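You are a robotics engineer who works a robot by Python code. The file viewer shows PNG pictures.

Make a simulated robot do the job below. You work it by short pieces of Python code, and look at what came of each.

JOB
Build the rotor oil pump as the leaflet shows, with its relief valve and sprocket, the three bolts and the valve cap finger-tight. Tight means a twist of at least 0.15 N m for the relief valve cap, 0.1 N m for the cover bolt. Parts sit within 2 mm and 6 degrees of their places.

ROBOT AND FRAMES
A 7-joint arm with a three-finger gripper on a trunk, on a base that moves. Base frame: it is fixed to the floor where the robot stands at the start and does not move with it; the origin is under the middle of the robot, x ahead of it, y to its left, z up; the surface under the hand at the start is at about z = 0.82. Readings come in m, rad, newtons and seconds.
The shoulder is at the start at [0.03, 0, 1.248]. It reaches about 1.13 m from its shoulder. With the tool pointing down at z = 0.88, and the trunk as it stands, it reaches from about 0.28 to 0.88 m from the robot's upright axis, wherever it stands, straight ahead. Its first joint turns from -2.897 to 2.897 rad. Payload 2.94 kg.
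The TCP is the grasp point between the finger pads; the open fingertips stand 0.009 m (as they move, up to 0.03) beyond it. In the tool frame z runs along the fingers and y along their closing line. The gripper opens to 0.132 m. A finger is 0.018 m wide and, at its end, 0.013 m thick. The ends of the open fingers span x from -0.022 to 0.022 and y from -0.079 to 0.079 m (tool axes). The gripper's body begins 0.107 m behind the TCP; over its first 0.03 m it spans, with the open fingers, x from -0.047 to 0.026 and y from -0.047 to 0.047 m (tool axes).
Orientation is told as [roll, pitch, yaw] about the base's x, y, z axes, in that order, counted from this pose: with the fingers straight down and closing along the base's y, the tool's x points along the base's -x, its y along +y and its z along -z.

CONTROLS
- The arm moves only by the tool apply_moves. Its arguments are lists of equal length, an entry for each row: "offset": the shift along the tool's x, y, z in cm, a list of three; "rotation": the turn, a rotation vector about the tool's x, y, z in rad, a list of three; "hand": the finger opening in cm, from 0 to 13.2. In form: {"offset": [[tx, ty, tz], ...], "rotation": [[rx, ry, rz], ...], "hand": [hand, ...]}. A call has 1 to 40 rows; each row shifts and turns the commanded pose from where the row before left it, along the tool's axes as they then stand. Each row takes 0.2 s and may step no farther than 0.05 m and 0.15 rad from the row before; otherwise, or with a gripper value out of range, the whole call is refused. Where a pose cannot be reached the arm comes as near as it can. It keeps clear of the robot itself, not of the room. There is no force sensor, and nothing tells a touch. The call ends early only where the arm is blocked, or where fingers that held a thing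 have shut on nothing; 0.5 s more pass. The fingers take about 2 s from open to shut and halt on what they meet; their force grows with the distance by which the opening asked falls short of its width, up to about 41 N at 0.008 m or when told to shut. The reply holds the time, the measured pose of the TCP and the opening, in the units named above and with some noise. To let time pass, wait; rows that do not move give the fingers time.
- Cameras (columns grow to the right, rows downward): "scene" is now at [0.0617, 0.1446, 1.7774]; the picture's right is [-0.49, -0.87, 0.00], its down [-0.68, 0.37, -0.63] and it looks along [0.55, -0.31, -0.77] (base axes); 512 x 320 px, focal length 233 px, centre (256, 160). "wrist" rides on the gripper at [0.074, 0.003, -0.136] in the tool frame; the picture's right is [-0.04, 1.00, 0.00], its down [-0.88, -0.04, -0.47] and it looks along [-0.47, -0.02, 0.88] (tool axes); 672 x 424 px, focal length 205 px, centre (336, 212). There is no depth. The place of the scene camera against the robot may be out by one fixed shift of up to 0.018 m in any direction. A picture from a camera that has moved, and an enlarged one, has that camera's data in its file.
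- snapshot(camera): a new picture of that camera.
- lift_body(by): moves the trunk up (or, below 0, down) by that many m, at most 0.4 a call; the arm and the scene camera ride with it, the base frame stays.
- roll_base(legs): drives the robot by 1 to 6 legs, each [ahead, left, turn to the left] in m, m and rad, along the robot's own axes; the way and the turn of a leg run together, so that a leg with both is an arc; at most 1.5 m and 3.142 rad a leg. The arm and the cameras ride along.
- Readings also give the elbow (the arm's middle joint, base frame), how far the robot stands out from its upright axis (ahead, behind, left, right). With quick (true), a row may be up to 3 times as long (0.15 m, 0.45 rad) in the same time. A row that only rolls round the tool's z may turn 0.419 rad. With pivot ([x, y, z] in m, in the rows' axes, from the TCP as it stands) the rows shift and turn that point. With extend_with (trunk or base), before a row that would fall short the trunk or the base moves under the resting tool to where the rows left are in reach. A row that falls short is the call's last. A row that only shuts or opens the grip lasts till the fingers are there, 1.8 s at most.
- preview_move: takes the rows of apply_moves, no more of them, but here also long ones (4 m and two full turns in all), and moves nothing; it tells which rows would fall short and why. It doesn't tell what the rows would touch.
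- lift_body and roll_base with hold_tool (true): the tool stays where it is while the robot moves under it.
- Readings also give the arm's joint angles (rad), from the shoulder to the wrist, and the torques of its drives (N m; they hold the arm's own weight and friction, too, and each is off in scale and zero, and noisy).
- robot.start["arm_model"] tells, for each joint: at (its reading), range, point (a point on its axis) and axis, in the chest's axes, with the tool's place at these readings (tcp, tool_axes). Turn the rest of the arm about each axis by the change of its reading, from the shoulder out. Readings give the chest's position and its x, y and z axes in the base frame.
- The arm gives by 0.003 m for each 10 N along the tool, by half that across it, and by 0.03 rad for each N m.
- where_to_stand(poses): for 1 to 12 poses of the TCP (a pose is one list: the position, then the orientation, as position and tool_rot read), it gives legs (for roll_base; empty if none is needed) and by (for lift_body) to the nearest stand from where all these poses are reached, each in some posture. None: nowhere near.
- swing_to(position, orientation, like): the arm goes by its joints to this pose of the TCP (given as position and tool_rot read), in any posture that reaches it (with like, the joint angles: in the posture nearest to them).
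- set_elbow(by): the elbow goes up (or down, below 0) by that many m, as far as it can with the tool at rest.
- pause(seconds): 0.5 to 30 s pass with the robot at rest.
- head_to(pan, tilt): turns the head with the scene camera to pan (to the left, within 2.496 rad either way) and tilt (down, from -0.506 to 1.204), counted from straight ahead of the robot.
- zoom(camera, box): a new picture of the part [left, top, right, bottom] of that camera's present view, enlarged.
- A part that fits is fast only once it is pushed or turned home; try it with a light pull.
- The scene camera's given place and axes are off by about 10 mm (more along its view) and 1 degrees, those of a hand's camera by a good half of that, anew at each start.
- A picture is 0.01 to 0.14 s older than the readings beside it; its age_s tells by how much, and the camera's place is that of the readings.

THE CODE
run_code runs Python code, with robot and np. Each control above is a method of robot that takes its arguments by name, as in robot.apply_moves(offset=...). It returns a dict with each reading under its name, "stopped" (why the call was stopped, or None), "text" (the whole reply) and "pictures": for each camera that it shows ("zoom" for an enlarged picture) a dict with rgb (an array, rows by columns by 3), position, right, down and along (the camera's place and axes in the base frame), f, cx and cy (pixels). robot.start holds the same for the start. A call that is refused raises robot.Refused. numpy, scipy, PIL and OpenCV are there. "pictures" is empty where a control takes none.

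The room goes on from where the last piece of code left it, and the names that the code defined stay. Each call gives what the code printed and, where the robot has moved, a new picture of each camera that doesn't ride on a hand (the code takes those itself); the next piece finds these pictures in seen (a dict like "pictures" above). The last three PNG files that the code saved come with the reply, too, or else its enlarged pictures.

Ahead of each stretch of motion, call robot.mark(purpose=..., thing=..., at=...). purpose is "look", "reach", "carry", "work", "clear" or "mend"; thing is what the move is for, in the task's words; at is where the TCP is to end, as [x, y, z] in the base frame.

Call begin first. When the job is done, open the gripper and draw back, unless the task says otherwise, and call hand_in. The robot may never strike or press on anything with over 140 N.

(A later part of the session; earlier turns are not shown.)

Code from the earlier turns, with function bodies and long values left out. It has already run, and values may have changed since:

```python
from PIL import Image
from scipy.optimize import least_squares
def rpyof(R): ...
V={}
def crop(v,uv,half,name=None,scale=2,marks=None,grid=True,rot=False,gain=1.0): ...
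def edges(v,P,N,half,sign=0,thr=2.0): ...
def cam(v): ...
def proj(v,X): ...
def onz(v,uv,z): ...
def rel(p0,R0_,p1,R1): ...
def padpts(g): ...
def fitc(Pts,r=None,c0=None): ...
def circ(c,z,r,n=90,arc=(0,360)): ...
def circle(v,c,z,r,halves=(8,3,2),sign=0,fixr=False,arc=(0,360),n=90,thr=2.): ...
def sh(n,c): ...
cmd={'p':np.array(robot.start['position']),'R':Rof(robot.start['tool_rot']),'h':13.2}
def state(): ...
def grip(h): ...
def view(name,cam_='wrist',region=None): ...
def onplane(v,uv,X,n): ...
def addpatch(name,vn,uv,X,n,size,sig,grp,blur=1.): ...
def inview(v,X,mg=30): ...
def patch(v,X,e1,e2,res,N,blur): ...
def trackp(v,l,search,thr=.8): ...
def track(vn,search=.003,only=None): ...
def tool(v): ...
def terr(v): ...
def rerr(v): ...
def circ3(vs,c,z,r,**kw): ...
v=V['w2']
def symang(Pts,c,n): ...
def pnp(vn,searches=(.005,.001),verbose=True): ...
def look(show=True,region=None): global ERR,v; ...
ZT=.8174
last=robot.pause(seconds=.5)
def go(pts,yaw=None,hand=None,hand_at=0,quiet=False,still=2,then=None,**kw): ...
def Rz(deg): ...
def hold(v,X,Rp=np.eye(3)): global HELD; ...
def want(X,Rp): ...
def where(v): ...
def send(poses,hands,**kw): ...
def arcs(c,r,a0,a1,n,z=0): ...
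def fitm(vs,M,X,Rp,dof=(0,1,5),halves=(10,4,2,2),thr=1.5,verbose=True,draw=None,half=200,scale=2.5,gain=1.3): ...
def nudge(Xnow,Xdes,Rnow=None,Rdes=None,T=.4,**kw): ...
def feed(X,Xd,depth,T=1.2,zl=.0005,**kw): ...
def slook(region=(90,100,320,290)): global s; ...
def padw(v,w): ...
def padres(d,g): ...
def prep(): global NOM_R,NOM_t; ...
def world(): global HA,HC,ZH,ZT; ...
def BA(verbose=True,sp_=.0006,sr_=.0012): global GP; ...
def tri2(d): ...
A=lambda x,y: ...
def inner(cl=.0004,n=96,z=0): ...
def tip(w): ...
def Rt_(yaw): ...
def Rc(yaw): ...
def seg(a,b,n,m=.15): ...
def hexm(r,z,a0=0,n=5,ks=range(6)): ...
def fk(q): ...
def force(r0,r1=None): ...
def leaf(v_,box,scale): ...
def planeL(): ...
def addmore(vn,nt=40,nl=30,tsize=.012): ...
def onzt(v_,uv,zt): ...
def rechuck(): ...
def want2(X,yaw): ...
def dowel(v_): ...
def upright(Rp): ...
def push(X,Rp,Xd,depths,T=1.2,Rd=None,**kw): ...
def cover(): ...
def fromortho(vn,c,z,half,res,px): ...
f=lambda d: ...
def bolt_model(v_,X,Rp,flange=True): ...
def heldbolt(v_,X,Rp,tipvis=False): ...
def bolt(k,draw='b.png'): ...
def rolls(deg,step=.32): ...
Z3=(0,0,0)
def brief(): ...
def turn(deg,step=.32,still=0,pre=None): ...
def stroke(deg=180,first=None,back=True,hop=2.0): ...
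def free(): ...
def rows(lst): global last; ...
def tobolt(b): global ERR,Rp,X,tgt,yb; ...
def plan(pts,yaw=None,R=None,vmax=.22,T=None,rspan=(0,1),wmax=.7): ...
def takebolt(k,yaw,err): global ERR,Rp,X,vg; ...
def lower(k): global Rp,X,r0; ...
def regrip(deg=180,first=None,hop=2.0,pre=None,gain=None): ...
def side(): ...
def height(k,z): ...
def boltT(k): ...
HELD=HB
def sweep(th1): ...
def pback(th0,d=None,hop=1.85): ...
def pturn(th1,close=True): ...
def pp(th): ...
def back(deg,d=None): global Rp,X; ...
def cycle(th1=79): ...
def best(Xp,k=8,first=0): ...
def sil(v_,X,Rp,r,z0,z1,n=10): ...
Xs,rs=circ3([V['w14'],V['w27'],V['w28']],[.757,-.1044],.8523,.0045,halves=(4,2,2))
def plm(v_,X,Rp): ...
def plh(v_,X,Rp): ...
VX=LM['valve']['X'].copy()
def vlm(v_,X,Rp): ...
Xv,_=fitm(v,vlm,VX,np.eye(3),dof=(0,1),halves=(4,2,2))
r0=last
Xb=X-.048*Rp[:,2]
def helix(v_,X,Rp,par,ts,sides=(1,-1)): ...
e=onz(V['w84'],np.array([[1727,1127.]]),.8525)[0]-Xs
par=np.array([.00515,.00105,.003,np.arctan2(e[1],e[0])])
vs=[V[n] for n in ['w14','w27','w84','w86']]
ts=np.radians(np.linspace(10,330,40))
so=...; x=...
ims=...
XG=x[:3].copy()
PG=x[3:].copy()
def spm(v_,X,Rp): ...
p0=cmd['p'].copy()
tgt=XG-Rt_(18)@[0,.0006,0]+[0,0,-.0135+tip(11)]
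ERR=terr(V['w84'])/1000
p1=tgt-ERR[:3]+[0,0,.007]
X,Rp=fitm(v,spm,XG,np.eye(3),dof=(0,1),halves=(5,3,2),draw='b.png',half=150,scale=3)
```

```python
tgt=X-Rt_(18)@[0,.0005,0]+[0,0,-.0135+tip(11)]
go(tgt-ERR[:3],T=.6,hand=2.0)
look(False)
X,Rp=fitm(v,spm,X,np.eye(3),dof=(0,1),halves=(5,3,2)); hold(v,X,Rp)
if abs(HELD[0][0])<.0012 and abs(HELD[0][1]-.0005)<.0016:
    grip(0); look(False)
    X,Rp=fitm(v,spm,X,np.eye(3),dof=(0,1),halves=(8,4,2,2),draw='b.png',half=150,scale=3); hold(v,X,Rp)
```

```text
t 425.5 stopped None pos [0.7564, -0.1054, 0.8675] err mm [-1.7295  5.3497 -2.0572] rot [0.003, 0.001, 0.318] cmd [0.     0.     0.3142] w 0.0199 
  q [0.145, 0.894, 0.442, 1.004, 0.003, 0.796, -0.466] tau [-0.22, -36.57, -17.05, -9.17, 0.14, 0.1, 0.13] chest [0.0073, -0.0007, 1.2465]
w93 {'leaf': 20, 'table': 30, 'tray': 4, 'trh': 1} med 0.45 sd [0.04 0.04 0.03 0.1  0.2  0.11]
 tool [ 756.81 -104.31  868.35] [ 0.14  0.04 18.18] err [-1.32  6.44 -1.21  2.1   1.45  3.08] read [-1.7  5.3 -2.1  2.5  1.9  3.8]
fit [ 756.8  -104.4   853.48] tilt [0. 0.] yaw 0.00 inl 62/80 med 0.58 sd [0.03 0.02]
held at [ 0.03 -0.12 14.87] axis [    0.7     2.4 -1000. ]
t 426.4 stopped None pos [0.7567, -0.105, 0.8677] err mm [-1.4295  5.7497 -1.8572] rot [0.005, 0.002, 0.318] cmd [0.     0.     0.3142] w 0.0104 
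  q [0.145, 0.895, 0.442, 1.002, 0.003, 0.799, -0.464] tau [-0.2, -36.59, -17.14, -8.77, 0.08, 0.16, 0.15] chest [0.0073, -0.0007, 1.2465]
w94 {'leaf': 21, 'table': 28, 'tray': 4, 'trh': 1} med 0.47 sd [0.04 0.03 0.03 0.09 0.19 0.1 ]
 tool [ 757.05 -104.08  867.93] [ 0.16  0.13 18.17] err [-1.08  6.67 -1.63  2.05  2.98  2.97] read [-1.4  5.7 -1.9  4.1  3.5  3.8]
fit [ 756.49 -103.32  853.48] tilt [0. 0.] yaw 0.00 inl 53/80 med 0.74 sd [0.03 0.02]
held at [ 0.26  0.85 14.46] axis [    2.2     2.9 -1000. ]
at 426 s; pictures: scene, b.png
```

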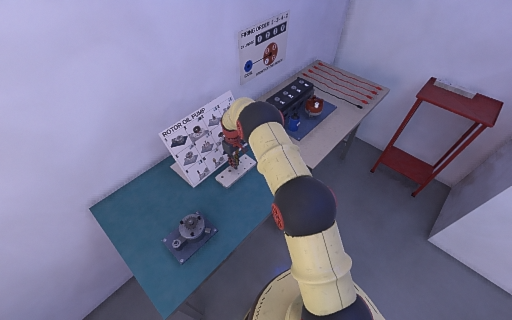

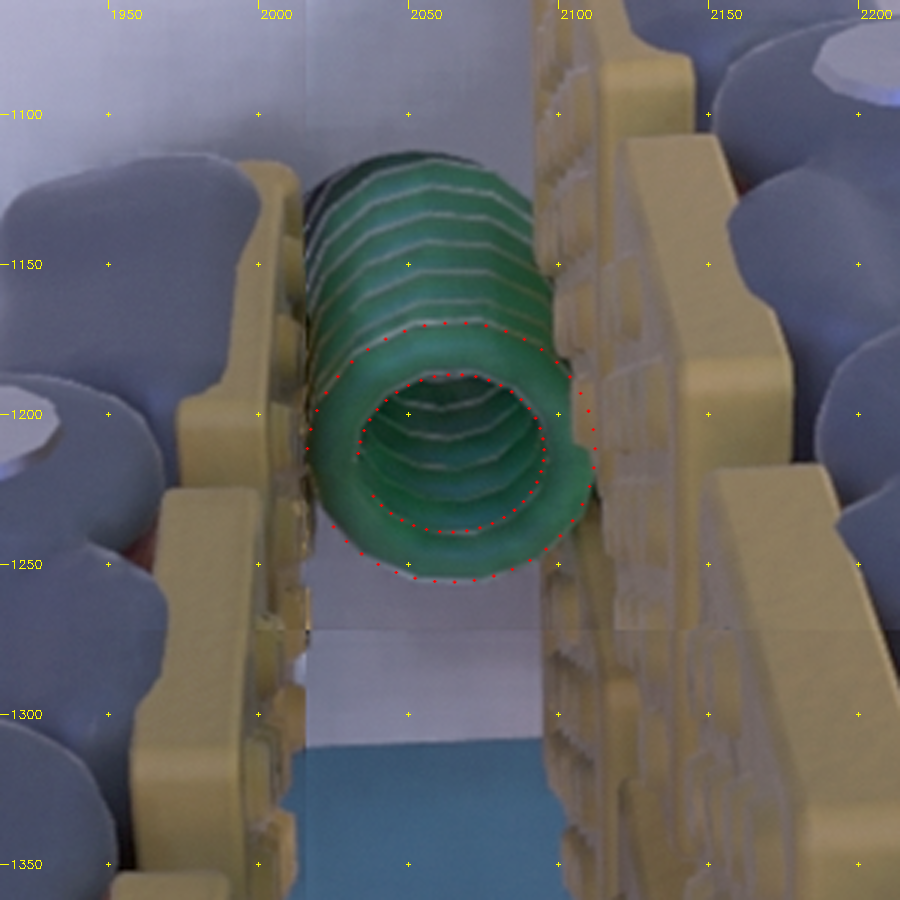

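```python
p0=cmd['p'].copy()
ERR=terr(V['w87'])/1000
ST=np.array([.4991,.2674,.9031])
p1,R1=want2(ST+[0,0,.0303+.008],18)
robot.mark(purpose='carry',thing='relief valve spring',at=list(map(float,p1-[0,0,.042])))
go([p0+[0,0,.05],p0*.9+p1*.1+[0,0,.09],p1+[0.01,-.015,.022],p1],R=R1,vmax=.15,rspan=(.2,.9))
r0=last
look()
X,Rp=where(v)
X,Rp=fitm(v,spm,X,Rp,dof=(0,1),halves=(5,3,2),draw='b.png',half=200,scale=3); hold(v,X,Rp)
```

```text
t 433.1 stopped None pos [0.5005, 0.264, 0.9563] err mm [-1.0041  3.847  -1.6334] rot [0.003, 0.002, 0.316] cmd [ 0.0017 -0.0021  0.3116] w 0.0104 
  q [-0.51, 0.307, 0.658, 1.606, 0.005, 0.567, 0.188] tau [-0.43, -25.25, -14.5, -6.71, 0.0, 0.16, 0.15] chest [0.0049, 0.0048, 1.2473]
w95 {'leaf': 29, 'table': 99, 'r0': 1, 'r1': 1, 'tray': 2, 'trh': 1} med 0.44 sd [0.04 0.04 0.04 0.09 0.12 0.07]
 tool [500.4  264.66 957.41] [ 0.12  0.09 18.17] err [-1.1   4.5  -0.52 -0.74  3.67  5.49] read [-1.   3.8 -1.6 -0.1  4.3  4.4]
part [499.86 265.41 942.96] tilt mrad [-0.8  0.5] yaw 0.00
fit [499.76 265.52 942.96] tilt [-0.8  0.5] yaw 0.00 inl 54/80 med 0.65 sd [0.03 0.02]
held at [ 0.32  0.99 14.46] axis [    2.2     2.9 -1000. ]
at 433 s; pictures: scene, a.png, b.png
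```

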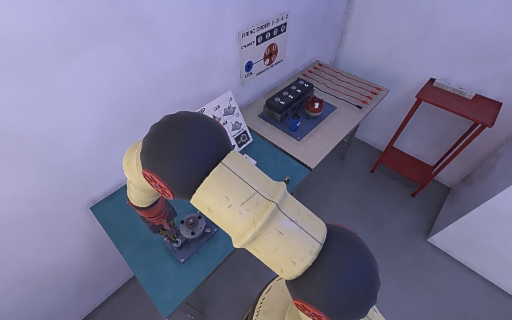

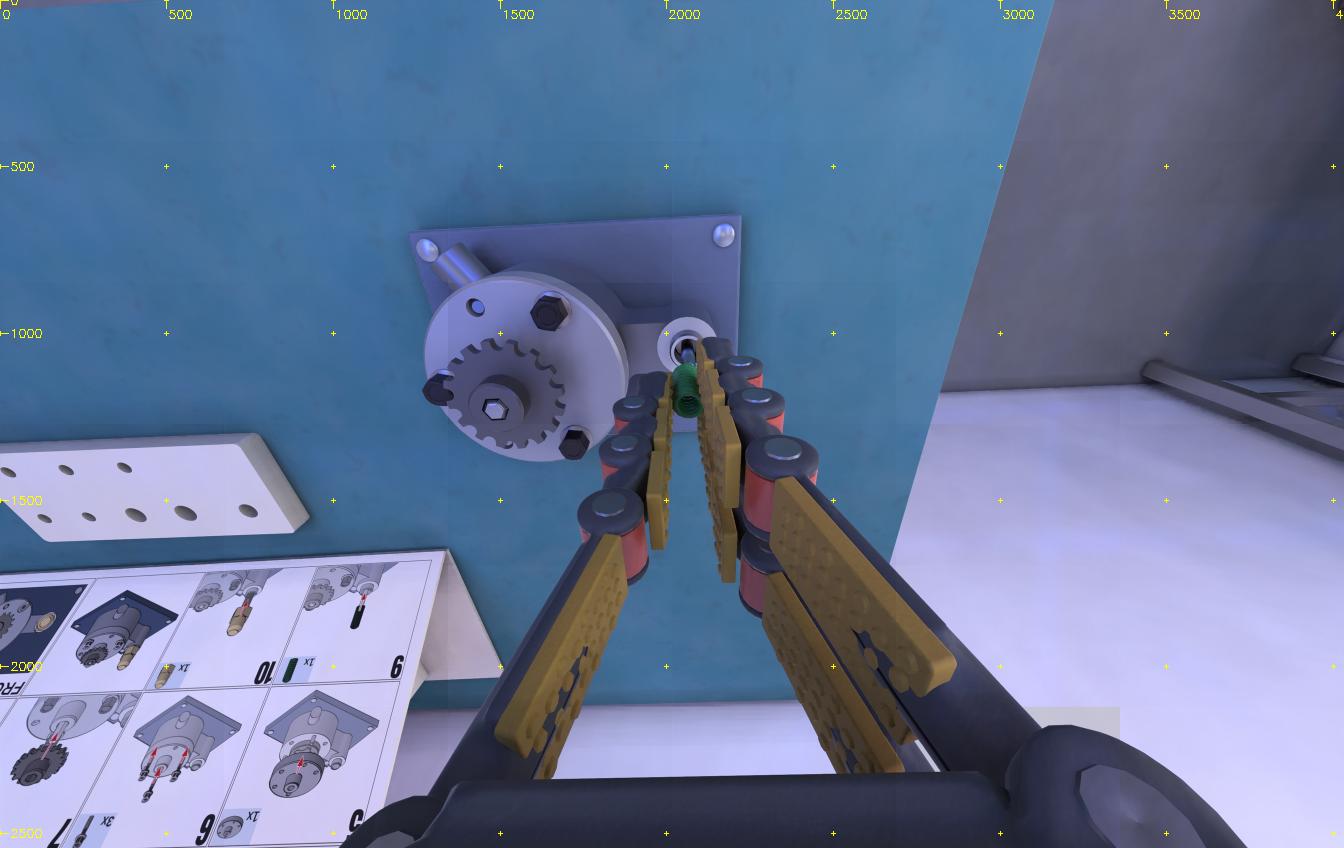

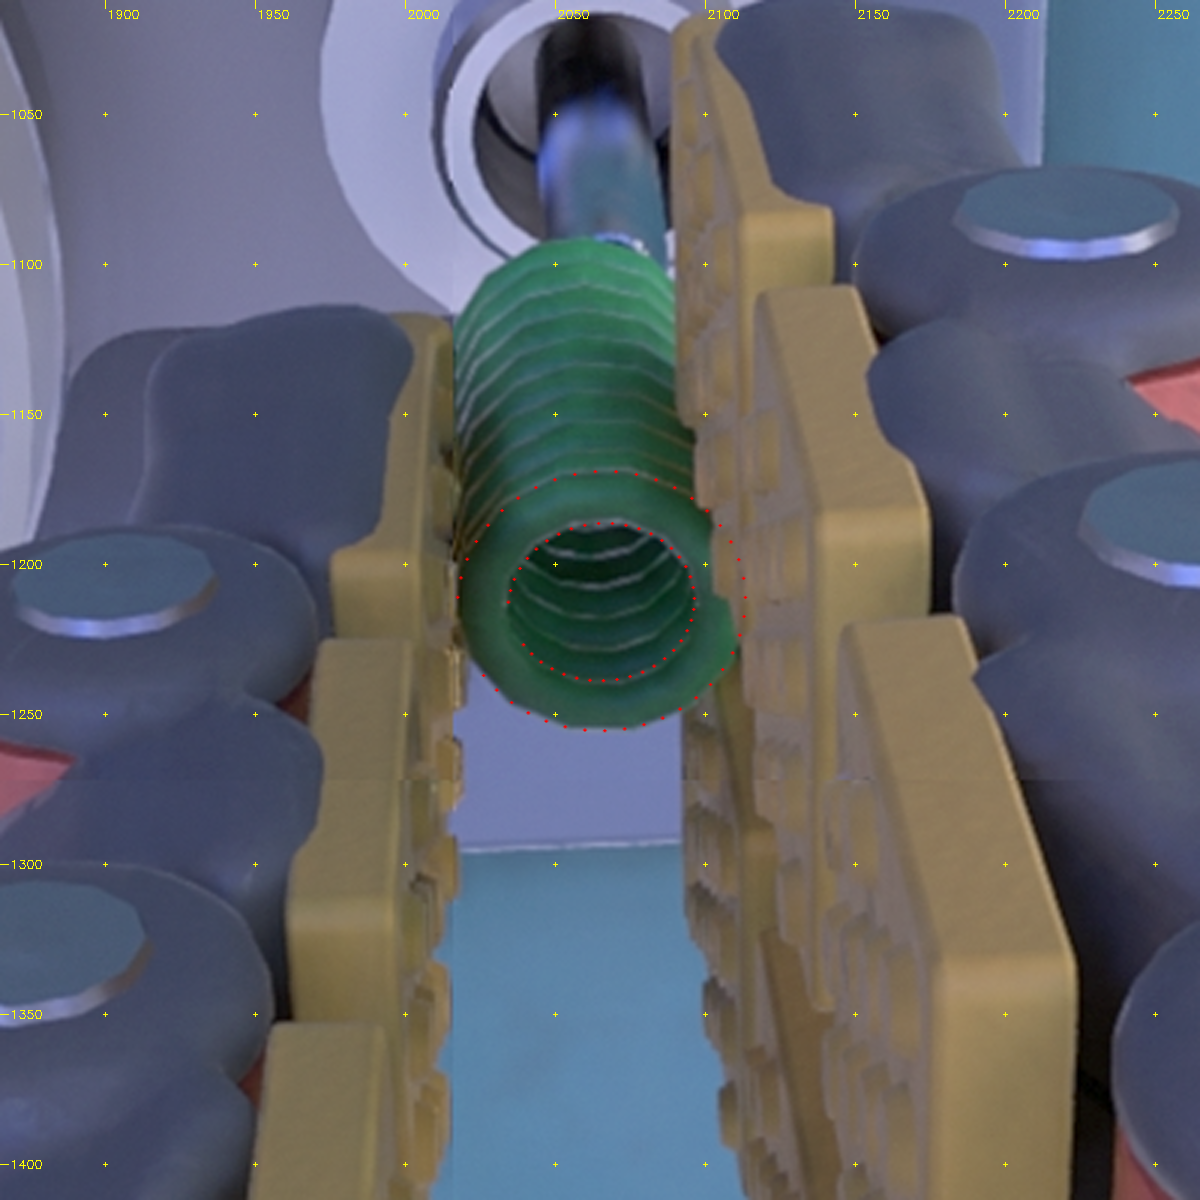

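```python
def stm(v_,X,Rp): return sil(v_,X,Rp,.0032,-.025,-.008,12)[0]
Xst,Rst=fitm(v,stm,ST,np.eye(3),dof=(1,),halves=(4,2,2))
def spdraw(name='b.png'):
    c=cam(v)[0]-X; a=np.degrees(np.arctan2(c[1],c[0]))
    M=np.vstack([X+arcs((0,0),.0061,a-90,a+90,19,-.0293)[:,:3]@Rp.T,X+spm(v,X,Rp)[:,:3]@Rp.T,ST+stm(v,ST,np.eye(3))[:,:3],VX+vlm(v,VX,np.eye(3))[:,:3]])
    crop(v,(2060,1140),140,name,3.5,proj(v,M),gain=1.2)
spdraw('a.png')
Xb=X-.0303*Rp[:,2]
nudge(Xb,ST+[0,0,.003],T=.6)
r0=last
look(False)
X,Rp=where(v); Xb=X-.0303*Rp[:,2]; print((Xb-ST)*1000); spdraw()
```

```text
fit [499.1  267.22 903.1 ] tilt [0. 0.] yaw 0.00 inl 18/24 med 0.38 sd [0.03]
t 434.4 stopped None pos [0.4996, 0.2675, 0.949] err mm [-1.2216  5.4492 -2.3776] rot [0.003, 0.002, 0.318] cmd [ 0.0017 -0.0021  0.3116] w 0.0104 
  q [-0.515, 0.319, 0.663, 1.599, 0.005, 0.557, 0.192] tau [-0.01, -25.3, -14.5, -6.85, 0.17, 0.16, 0.12] chest [0.0049, 0.0049, 1.2473]
w96 {'leaf': 27, 'table': 86, 'r0': 1, 'r1': 1, 'tray': 2, 'trh': 1} med 0.48 sd [0.05 0.04 0.05 0.1  0.13 0.08]
 tool [499.51 267.27 949.61] [ 0.11  0.09 18.16] err [-1.32  5.22 -1.77 -0.96  3.58  5.31] read [-1.2  5.4 -2.4 -0.1  4.3  6.4]
part [498.86 268.13 935.15] tilt mrad [-0.9  0.7] yaw -0.01
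[-0.208  0.706  1.753]
at 434 s; pictures: scene, a.png, b.png
```

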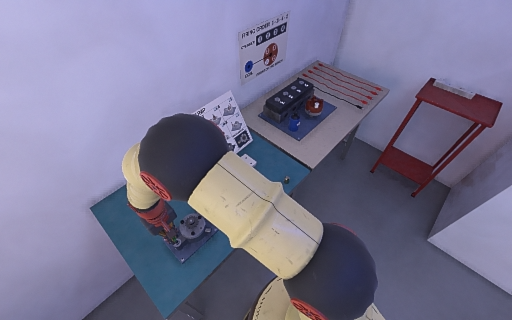

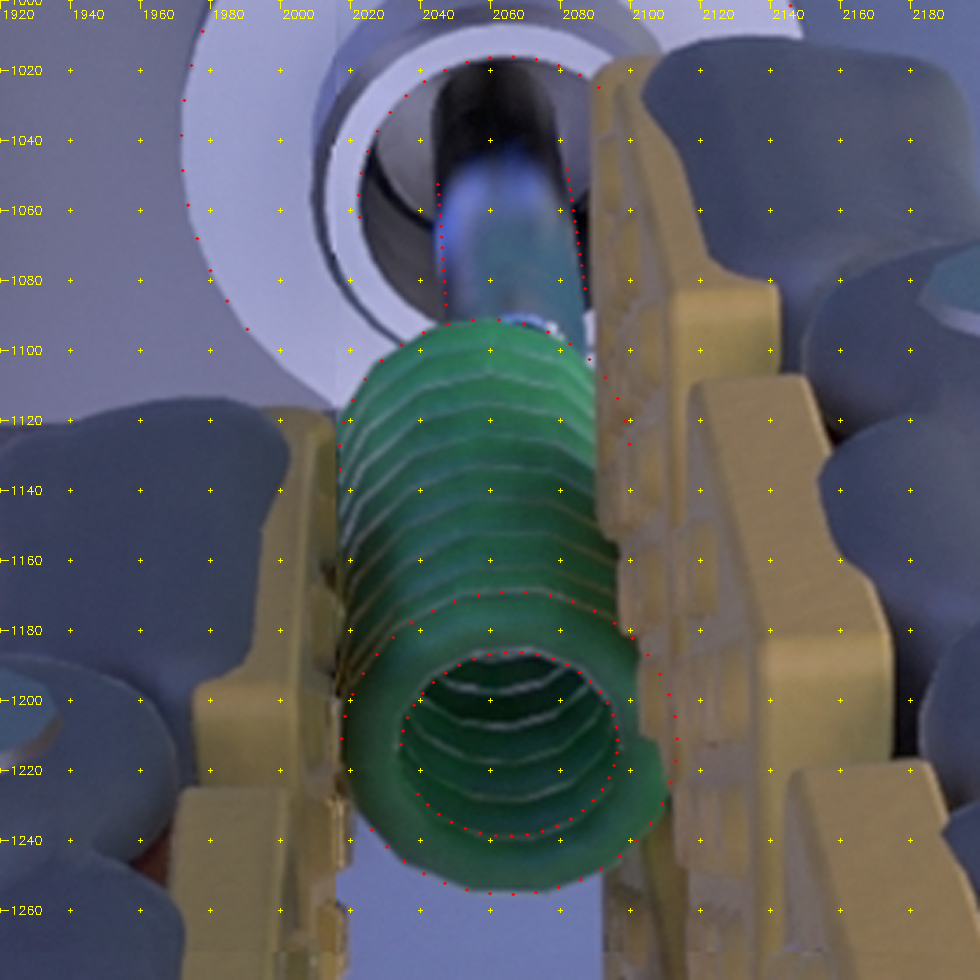

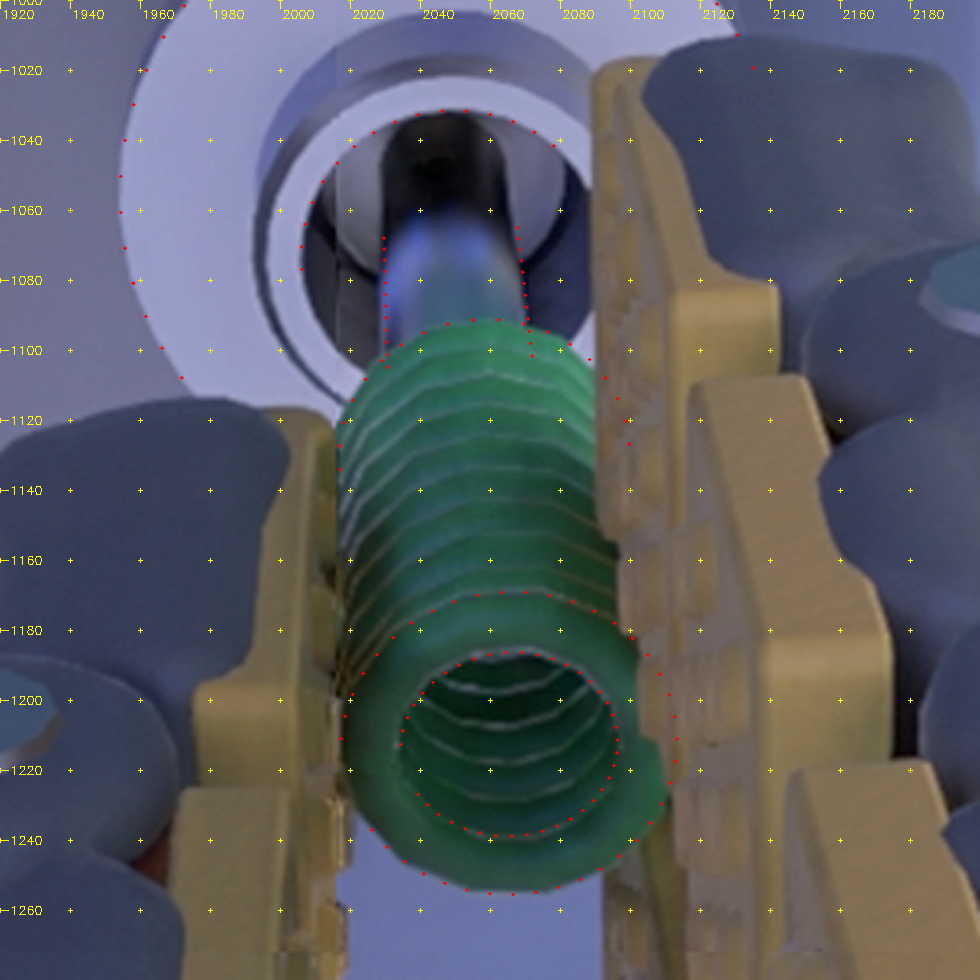

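```python
push(Xb,Rp,ST-[0,.0001,0],[0,.006],T=.8,Rd=Rp)
F=force(r0); look(False)
X,Rp=where(v); X,_=fitm(v,spm,X,Rp,dof=(0,1),halves=(5,3,2)); Xb=X-.0303*Rp[:,2]; print((Xb-ST)*1000); spdraw('a.png')
if Xb[2]-ST[2]<-.0045 and np.hypot(*(Xb-ST)[:2])<.001 and F[2]<3:
    push(Xb,Rp,ST,[.015,.027],T=1.2,Rd=Rp)
    F=force(r0); look(False)
    X,Rp=where(v); X,_=fitm(v,spm,X,Rp,dof=(0,1),halves=(5,3,2)); Xb=X-.0303*Rp[:,2]; print((Xb-ST)*1000); spdraw('b.png')
```

```text
t 435.7 stopped None pos [0.4993, 0.2667, 0.9424] err mm [-1.7296  5.4552 -1.2245] rot [0.003, 0.002, 0.318] cmd [ 0.0017 -0.0021  0.3116] w 0.0104 
  q [-0.513, 0.332, 0.667, 1.593, 0.005, 0.546, 0.192] tau [-0.47, -25.29, -14.82, -6.81, 0.1, 0.1, 0.12] chest [0.005, 0.0049, 1.2473]
force [-0.  -0.3 -0.2] tau7 0.00
w97 {'leaf': 26, 'table': 82, 'r0': 1, 'r1': 1, 'tray': 1, 'trh': 1} med 0.45 sd [0.05 0.04 0.04 0.11 0.13 0.09]
 tool [499.95 266.51 943.02] [ 0.11  0.11 18.17] err [-1.08  5.26 -0.6  -1.09  3.89  5.45] read [-1.7  5.5 -1.2 -0.1  4.3  6.4]
part [499.3  267.36 928.57] tilt mrad [-0.6  0.9] yaw -0.00
fit [499.31 267.36 928.57] tilt [-0.6  0.9] yaw -0.00 inl 55/80 med 0.68 sd [0.03 0.02]
[ 0.2234 -0.0683 -4.8308]
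t 437.4 stopped None pos [0.4992, 0.2679, 0.9223] err mm [-1.6062  6.5869  0.8446] rot [0.003, 0.002, 0.318] cmd [ 0.0017 -0.0021  0.3116] w 0.0104 
  q [-0.515, 0.365, 0.682, 1.578, 0.005, 0.511, 0.192] tau [-0.35, -25.87, -14.6, -6.18, 0.03, 0.07, 0.18] chest [0.0051, 0.0049, 1.2473]
force [-0.1  0.1 -0. ] tau7 0.06
w98 {'leaf': 21, 'table': 71, 'r0': 1, 'tray': 1, 'trh': 1} med 0.47 sd [0.04 0.04 0.04 0.11 0.12 0.08]
 tool [499.79 266.68 921.24] [ 0.11  0.11 18.16] err [-1.02  5.37 -0.22 -1.06  4.03  5.32] read [-1.6  6.6  0.8 -0.1  4.3  6.4]
part [499.14 267.54 906.78] tilt mrad [-0.5  0.8] yaw -0.01
fit [499.11 267.54 906.78] tilt [-0.5  0.8] yaw -0.01 inl 51/80 med 0.67 sd [0.03 0.03]
[  0.0284   0.1182 -26.615 ]
at 437 s; pictures: scene, a.png, b.png
```

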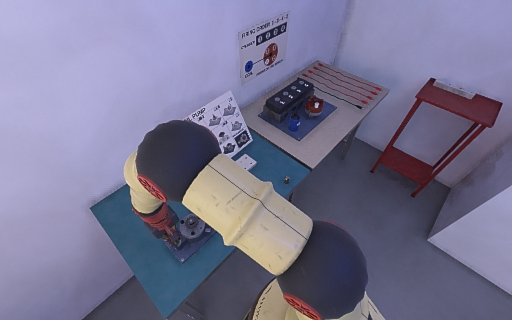

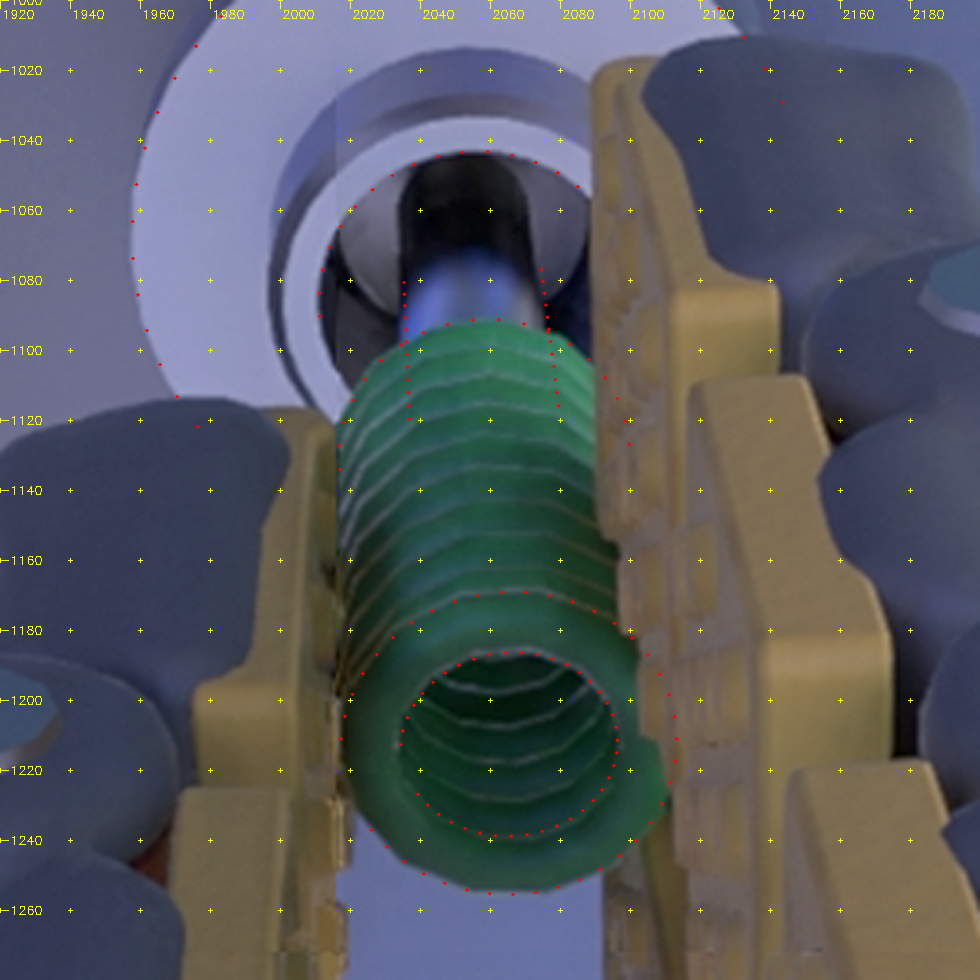

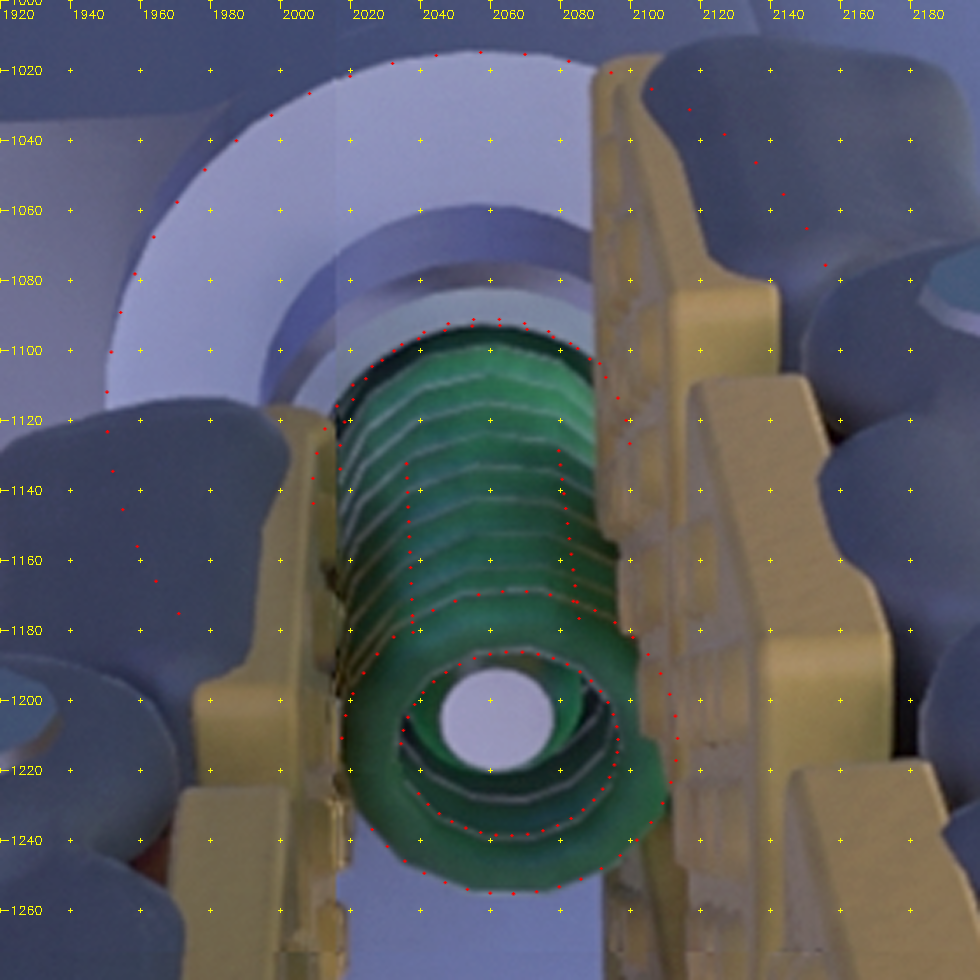

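```python
r0=last
push(Xb,Rp,ST,[.0355],T=.8,Rd=Rp)
F=force(r0); look(False)
X,Rp=where(v); Xb=X-.0303*Rp[:,2]; print((Xb-ST)*1000); spdraw('a.png')
# cap
XK=np.array([.5612,-.2851,ZT])
for n,uvs in {'w0':[(1257,970),(1285,1002)],'w1':[(448,1042),(504,1082)],'w26':[(871,2025),(925,2033),(957,2060)],'w49':[(3518,1870),(3577,1855)]}.items():
    d=onz(V[n],np.array(uvs,float),ZT)-XK; print(n,np.round(np.hypot(d[:,0],d[:,1])*1000,1),np.round(np.degrees(np.arctan2(d[:,1],d[:,0])),1))
def capm(v_,X,Rp,par=None):
    rh,zh,rc,zc,rt,zt=PK if par is None else par
    c=Rp.T@(cam(v_)[0]-X); a=np.degrees(np.arctan2(c[1],c[0]))
    ks=[k for k in range(6) if np.cos(np.radians(60*k+30-a))>.25]
    S,_=sil(v_,X,Rp,rc,zh+.004,zc-.001,5)
    return np.vstack([hexm(rh,0,0,5,ks),hexm(rh,zh,0,5,ks),S,arcs((0,0),rc,a-85,a+85,16,zc),arcs((0,0),rt,0,360,28,zt)])
PK=np.array([.0139,.015,.0115,.032,.0078,.037])
```

```text
t 438.7 stopped None pos [0.4997, 0.267, 0.9137] err mm [-1.0777  5.8051  1.1296] rot [0.005, 0.002, 0.318] cmd [ 0.0017 -0.0021  0.3116] w 0.0104 
  q [-0.515, 0.38, 0.688, 1.569, 0.009, 0.501, 0.188] tau [-0.28, -23.29, -13.52, -5.86, -0.15, 0.08, 0.16] chest [0.0045, 0.0048, 1.2473]
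force [-0.5  0.4  3.2] tau7 -0.02
w99 {'leaf': 19, 'table': 73, 'r0': 1, 'tray': 1, 'trh': 1} med 0.45 sd [0.04 0.04 0.04 0.12 0.13 0.08]
 tool [499.74 267.38 913.53] [ 0.22  0.04 18.16] err [-1.04  6.19  0.96  1.18  3.32  5.32] read [-1.1  5.8  1.1  1.8  5.   6.4]
part [499.1  268.27 899.08] tilt mrad [-1.2 -1.4] yaw -0.01
[  0.0366   0.9108 -34.3177]
w0 [14.6 14.8] [147.2  86.1]
w1 [14.7 14.7] [146.7  82.7]
w26 [14.5 15.  15.3] [147.   86.9  28.2]
w49 [14.6 15.2] [85.2 27.2]
at 439 s; pictures: scene, a.png
```

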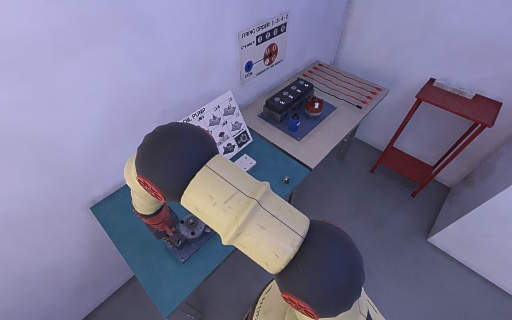

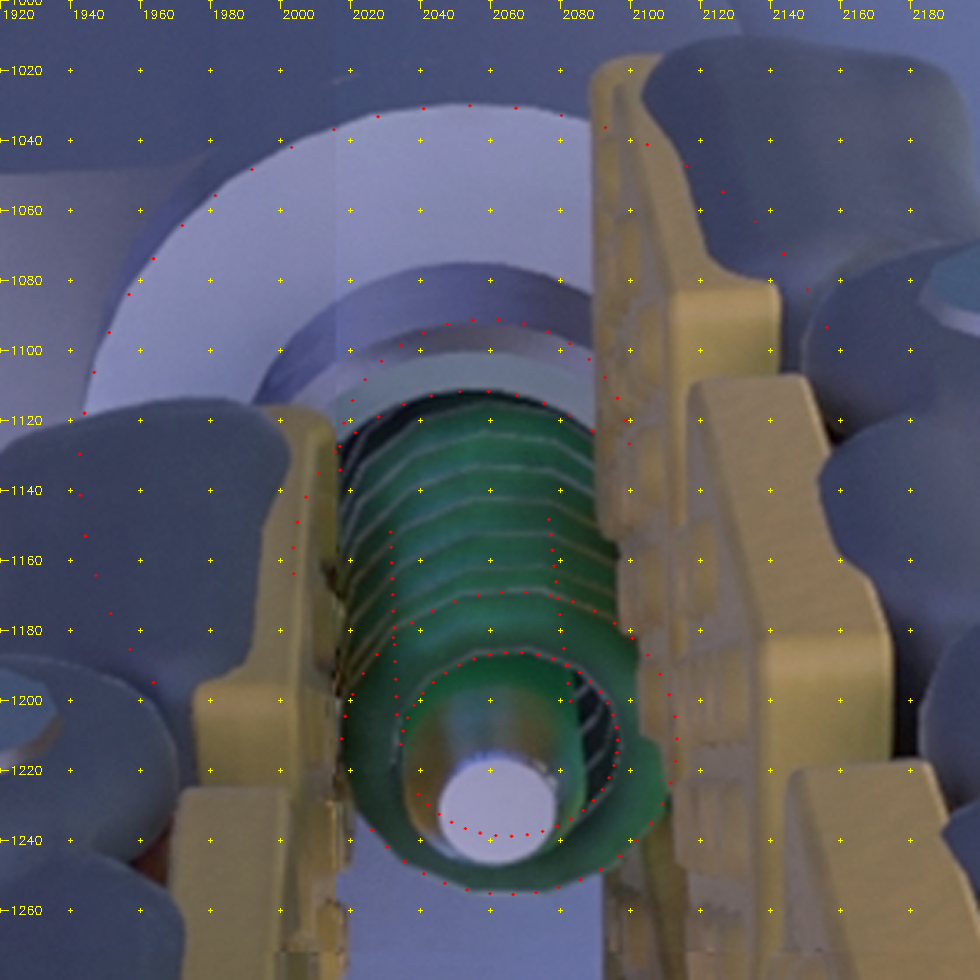

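```python
PK=np.array([.0149,.015,.0115,.032,.0078,.037])
def fitcap(vs,x,halves=(12,6,3,2,2),draw='a.png',half=130,scale=1.8):
    for h in halves:
        D=[]
        for w in vs:
            X_=np.r_[x[:2],ZT]; R_=Rz(np.degrees(x[2])); M=capm(w,X_,R_,x[3:]); W=X_+M[:,:3]@R_.T; U=proj(w,W); T=proj(w,W+1e-5*M[:,3:]@R_.T)-U; N=np.stack([T[:,1],-T[:,0]],1); N/=np.linalg.norm(N,axis=1,keepdims=True)
            E,ok=edges(w,U,N,h,0,1.5); D.append((w,E,ok,N,X_,R_))
        def ff(x): return np.concatenate([((proj(w,np.r_[x[:2],ZT]+capm(w,X_,R_,x[3:])[:,:3]@Rz(np.degrees(x[2])).T)-E)*N).sum(1)[ok] for w,E,ok,N,X_,R_ in D])
        so=least_squares(ff,x,loss='cauchy',f_scale=max(.7,h/3),x_scale=1e-3); x=so.x
    print(x*1000,np.degrees(x[2]),np.median(abs(so.fun)))
    X_=np.r_[x[:2],ZT]; R_=Rz(np.degrees(x[2]))
    Image.fromarray(np.hstack([crop(w,proj(w,X_+[0,0,.018]),half,None,scale,proj(w,X_+capm(w,X_,R_,x[3:])[:,:3]@R_.T),gain=1.2) for w in vs])).save(draw); return x
xk=fitcap([V[n] for n in ['w0','w1','w26','w49']],np.r_[XK[:2],np.radians(27),PK])
```

```text
[ 561.5614 -284.9506  482.4891   15.0631   16.0448   11.4195   31.9074    8.0242   37.0523] 27.64458710165853 0.13912387743914212
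at 439 s; pictures: a.png
```

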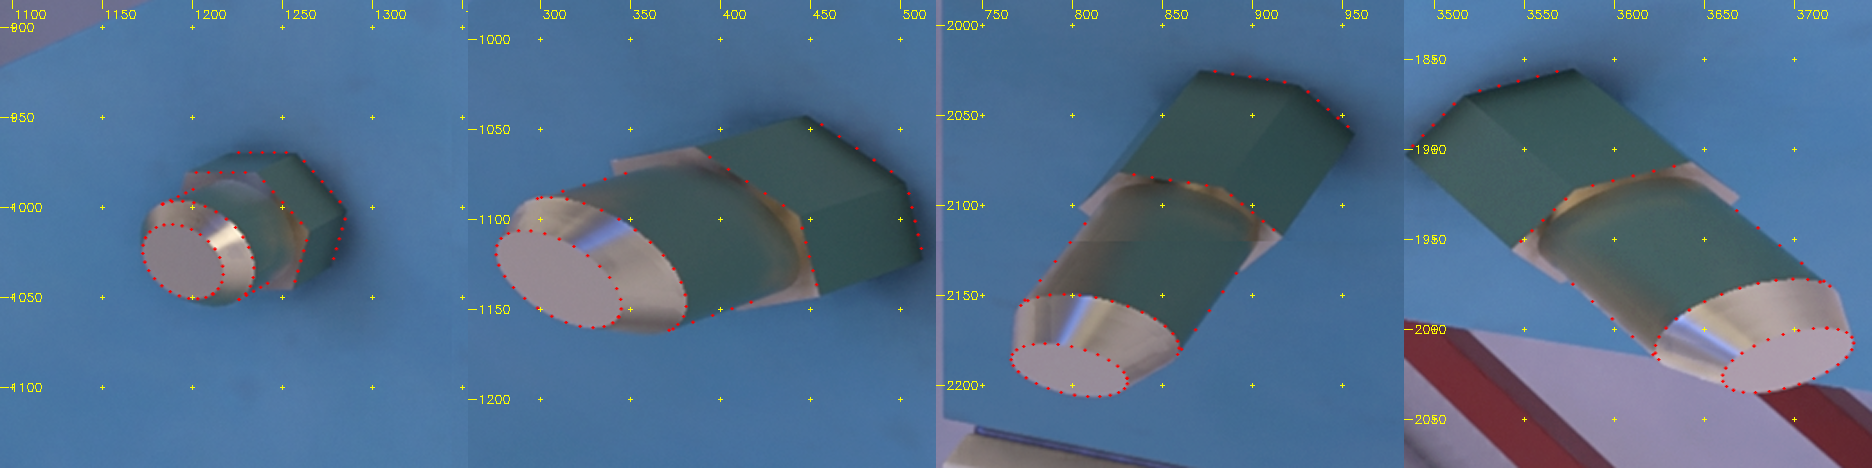

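```python
PK=np.array([.01501,.016,.0115,.032,.008,.037]); XK=np.r_[xk[:2],ZT]; RK=Rz(np.degrees(xk[2]))
robot.mark(purpose='clear',thing='relief valve spring',at=list(map(float,cmd['p']+[0,0,.04])))
rows([((0,-.0005,.0012),0,0),(Z3,0,2.2)])
p0=cmd['p'].copy()
tgt=XK-Rt_(60)@[0.0003,.0004,0]+[0,0,.020+tip(22)]
ERR=np.array([.001,.0045,-.001,0,0,0])
robot.mark(purpose='reach',thing='relief valve cap',at=list(map(float,tgt)))
p1=tgt-ERR[:3]+[0,0,.016]
go([p0+[0,0,.08],p1+[0,0.01,.08],p1],yaw=60,hand=3.8,hand_at=.3,vmax=.22,rspan=(.1,.85))
look()
def caph(v_,X,Rp):
    M=capm(v_,X,Rp); p,R=tool(v_); y=((X+M[:,:3]@Rp.T-p)@R)[:,1]; return M[abs(y)<last['width']/2-.0005]
X,Rp=fitm(v,caph,XK,RK,dof=(0,1,5),halves=(12,5,3,2),draw='b.png',half=200,scale=2.5); hold(v,X,Rp)
```

```text
t 445.6 stopped None pos [0.5601, -0.2846, 0.8843] err mm [-0.9578  4.7907 -1.771 ] rot [0.001, 0.001, 1.046] cmd [0.     0.     1.0472] w 0.0375 
  q [0.494, 0.559, 0.637, 1.391, 0.0, 0.552, -1.539] tau [-0.29, -29.6, -15.21, -6.74, 0.01, 0.12, 0.13] chest [0.0059, -0.0011, 1.2501]
w100 {'leaf': 7, 'table': 26, 'tray': 2, 'trh': 1} med 0.40 sd [0.09 0.11 0.17 0.34 0.35 0.26]
 tool [ 559.83 -284.16  884.18] [-0.03  0.07 59.96] err [-1.23  5.23 -1.89 -1.36  0.25 -0.67] read [-1.   4.8 -1.8 -0.4  1.4 -1.2]
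fit [ 561.63 -284.99  819.17] tilt [0. 0.] yaw 27.68 inl 75/84 med 0.25 sd [0.02 0.02 5.49]
held at [-0.28 -1.94 65.01] axis [    1.3    -0.5 -1000. ]
at 446 s; pictures: scene, a.png, b.png
```

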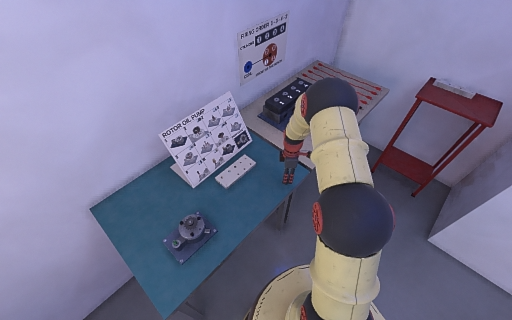

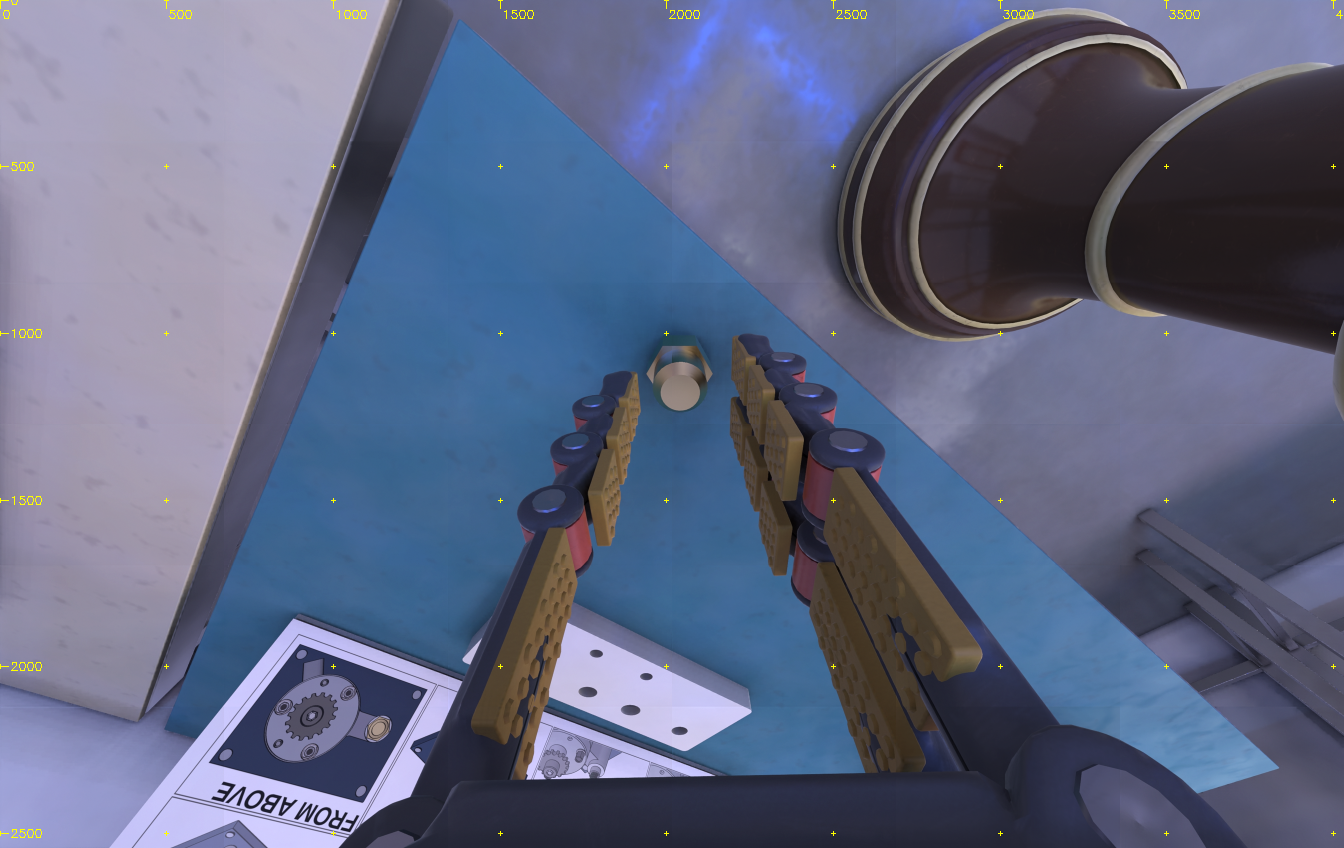

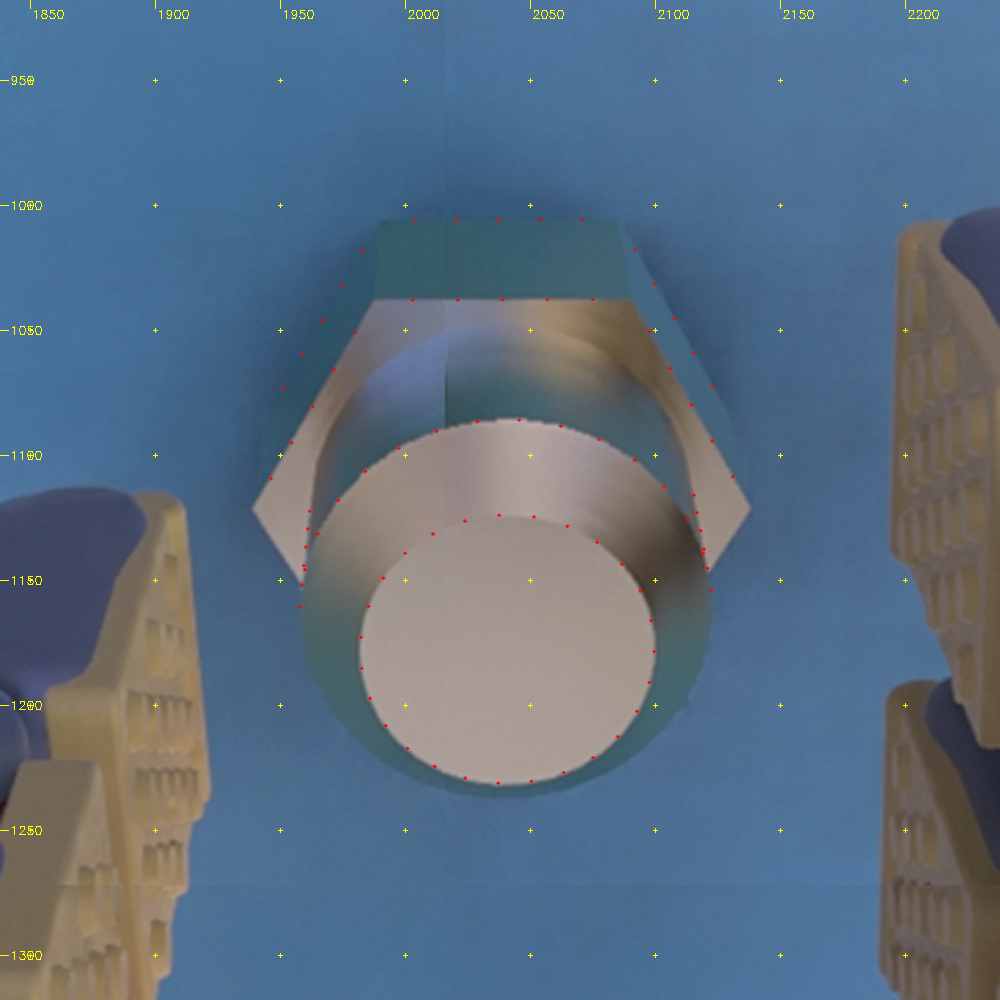

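```python
tgt=X-Rt_(60)@[0.0003,.0004,0]+[0,0,.020+tip(22)]
go(tgt-ERR[:3],T=.8,hand=3.2,then=0)
look(False)
X,Rp=fitm(v,caph,X,Rp,dof=(0,1,5),halves=(12,5,3,2))
X,Rp=fitm(v,caph,X,Rp,dof=(0,1,2,3,4,5),halves=(3,2,2),draw='b.png',half=200,scale=2.5); hold(v,X,Rp)
for n in V:
    if V[n]['cam']=='wrist' and int(n[1:])>35 and abs(np.degrees(rpyof(tool(V[n])[1])[2]))>120: print(n,np.round(tool(V[n])[0]*1000),np.round(np.degrees(rpyof(tool(V[n])[1])[2])),np.round(terr(V[n]),1))
```

```text
t 448.1 stopped None pos [0.5626, -0.2856, 0.8689] err mm [-0.7578  4.5535 -2.0599] rot [0.003, 0.0, 1.045] cmd [0.     0.     1.0472] w 0.0214 
  q [0.494, 0.59, 0.639, 1.368, 0.0, 0.543, -1.539] tau [-0.33, -29.92, -15.18, -6.52, 0.04, 0.19, 0.12] chest [0.006, -0.0012, 1.2501]
w101 {'leaf': 5, 'table': 21, 'tray': 3, 'trh': 1} med 0.33 sd [0.09 0.13 0.19 0.43 0.38 0.3 ]
 tool [ 562.58 -284.55  869.1 ] [ 0.15  0.01 59.97] err [-0.78  5.6  -1.86  1.08  2.32 -0.57] read [-0.8  4.6 -2.1  1.5  2.6 -2.2]
fit [ 561.87 -285.17  819.17] tilt [0. 0.] yaw 27.50 inl 54/55 med 0.12 sd [0.02 0.02 7.04]
fit [ 561.9  -285.23  819.24] tilt [-1.3  1. ] yaw 27.30 inl 54/55 med 0.13 sd [0.12 0.09 0.18 2.37 3.11 9.09]
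held at [ 0.92  0.12 49.86] axis [   -0.      4.2 -1000. ]
w49 [559. 222. 923.] -147.0 [-0.   3.7 -1.3  1.4  1.9 22.3]
w52 [494. 199. 957.] 177.0 [ 0.6  3.2 -1.5 -2.6  1.  -1. ]
w53 [494. 200. 928.] 177.0 [ 0.6  3.5  1.2 -1.4  1.   0. ]
w59 [550. 154. 957.] 175.0 [ 0.3  3.5 -2.1 -0.3  1.2 -0.7]
w60 [551. 152. 956.] 175.0 [ 0.9  3.6 -1.4 -0.5  0.8 -0.9]
w61 [551. 153. 928.] 175.0 [ 0.9  3.8  1.6  5.8 -2.2 -2.3]
w63 [550. 154. 928.] 178.0 [ 0.1  3.4 -1.2 -5.7  0.1 -5.5]
w64 [550. 155. 927.] 178.0 [-0.8  4.3 -1.9 -1.9  5.5  3.7]
w65 [550. 155. 927.] 178.0 [-0.7  4.3 -1.5 -3.6  6.3 -3.4]
w66 [550. 155. 926.] 178.0 [-1.5  4.7 -1.9 -2.5  5.8  0.5]
w67 [551. 155. 926.] 178.0 [-1.7  5.9 -2.1 -3.4  2.9 -2.9]
w68 [551. 154. 925.] 178.0 [-2.4  5.4 -2.  -3.2  4.6 -1.9]
w69 [551. 154. 926.] 178.0 [-2.2  5.  -1.1 -3.8  3.6 -0.3]
w70 [553. 155. 926.] 178.0 [-0.8  6.3 -1.3 -2.9  5.3  3.7]
w71 [551. 154. 925.] 178.0 [-2.   5.3 -1.  -3.1  0.9  3.4]
w72 [552. 155. 925.] 178.0 [-1.3  6.4 -1.1 -2.8  1.6 -9.1]
w73 [551. 154. 925.] 178.0 [-2.   6.2 -1.2 -3.1  3.5 -2.9]
w74 [552. 153. 925.] 178.0 [-1.1  6.1 -0.8 -4.6  4.8 -3. ]
w75 [552. 154. 925.] 178.0 [-1.2  6.5 -0.2  2.2  2.5 -3.4]
w76 [551. 154. 923.] 178.0 [-1.9  6.8 -1.4 -3.2  5.3 -2.7]
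w77 [551. 153. 923.] 178.0 [-1.6  5.6 -1.4  1.4  1.9 -1.3]
w78 [550. 151. 923.] 151.0 [-1.8  6.8 -1.  -4.6 -0.8 10.2]
at 448 s; pictures: scene, b.png
```

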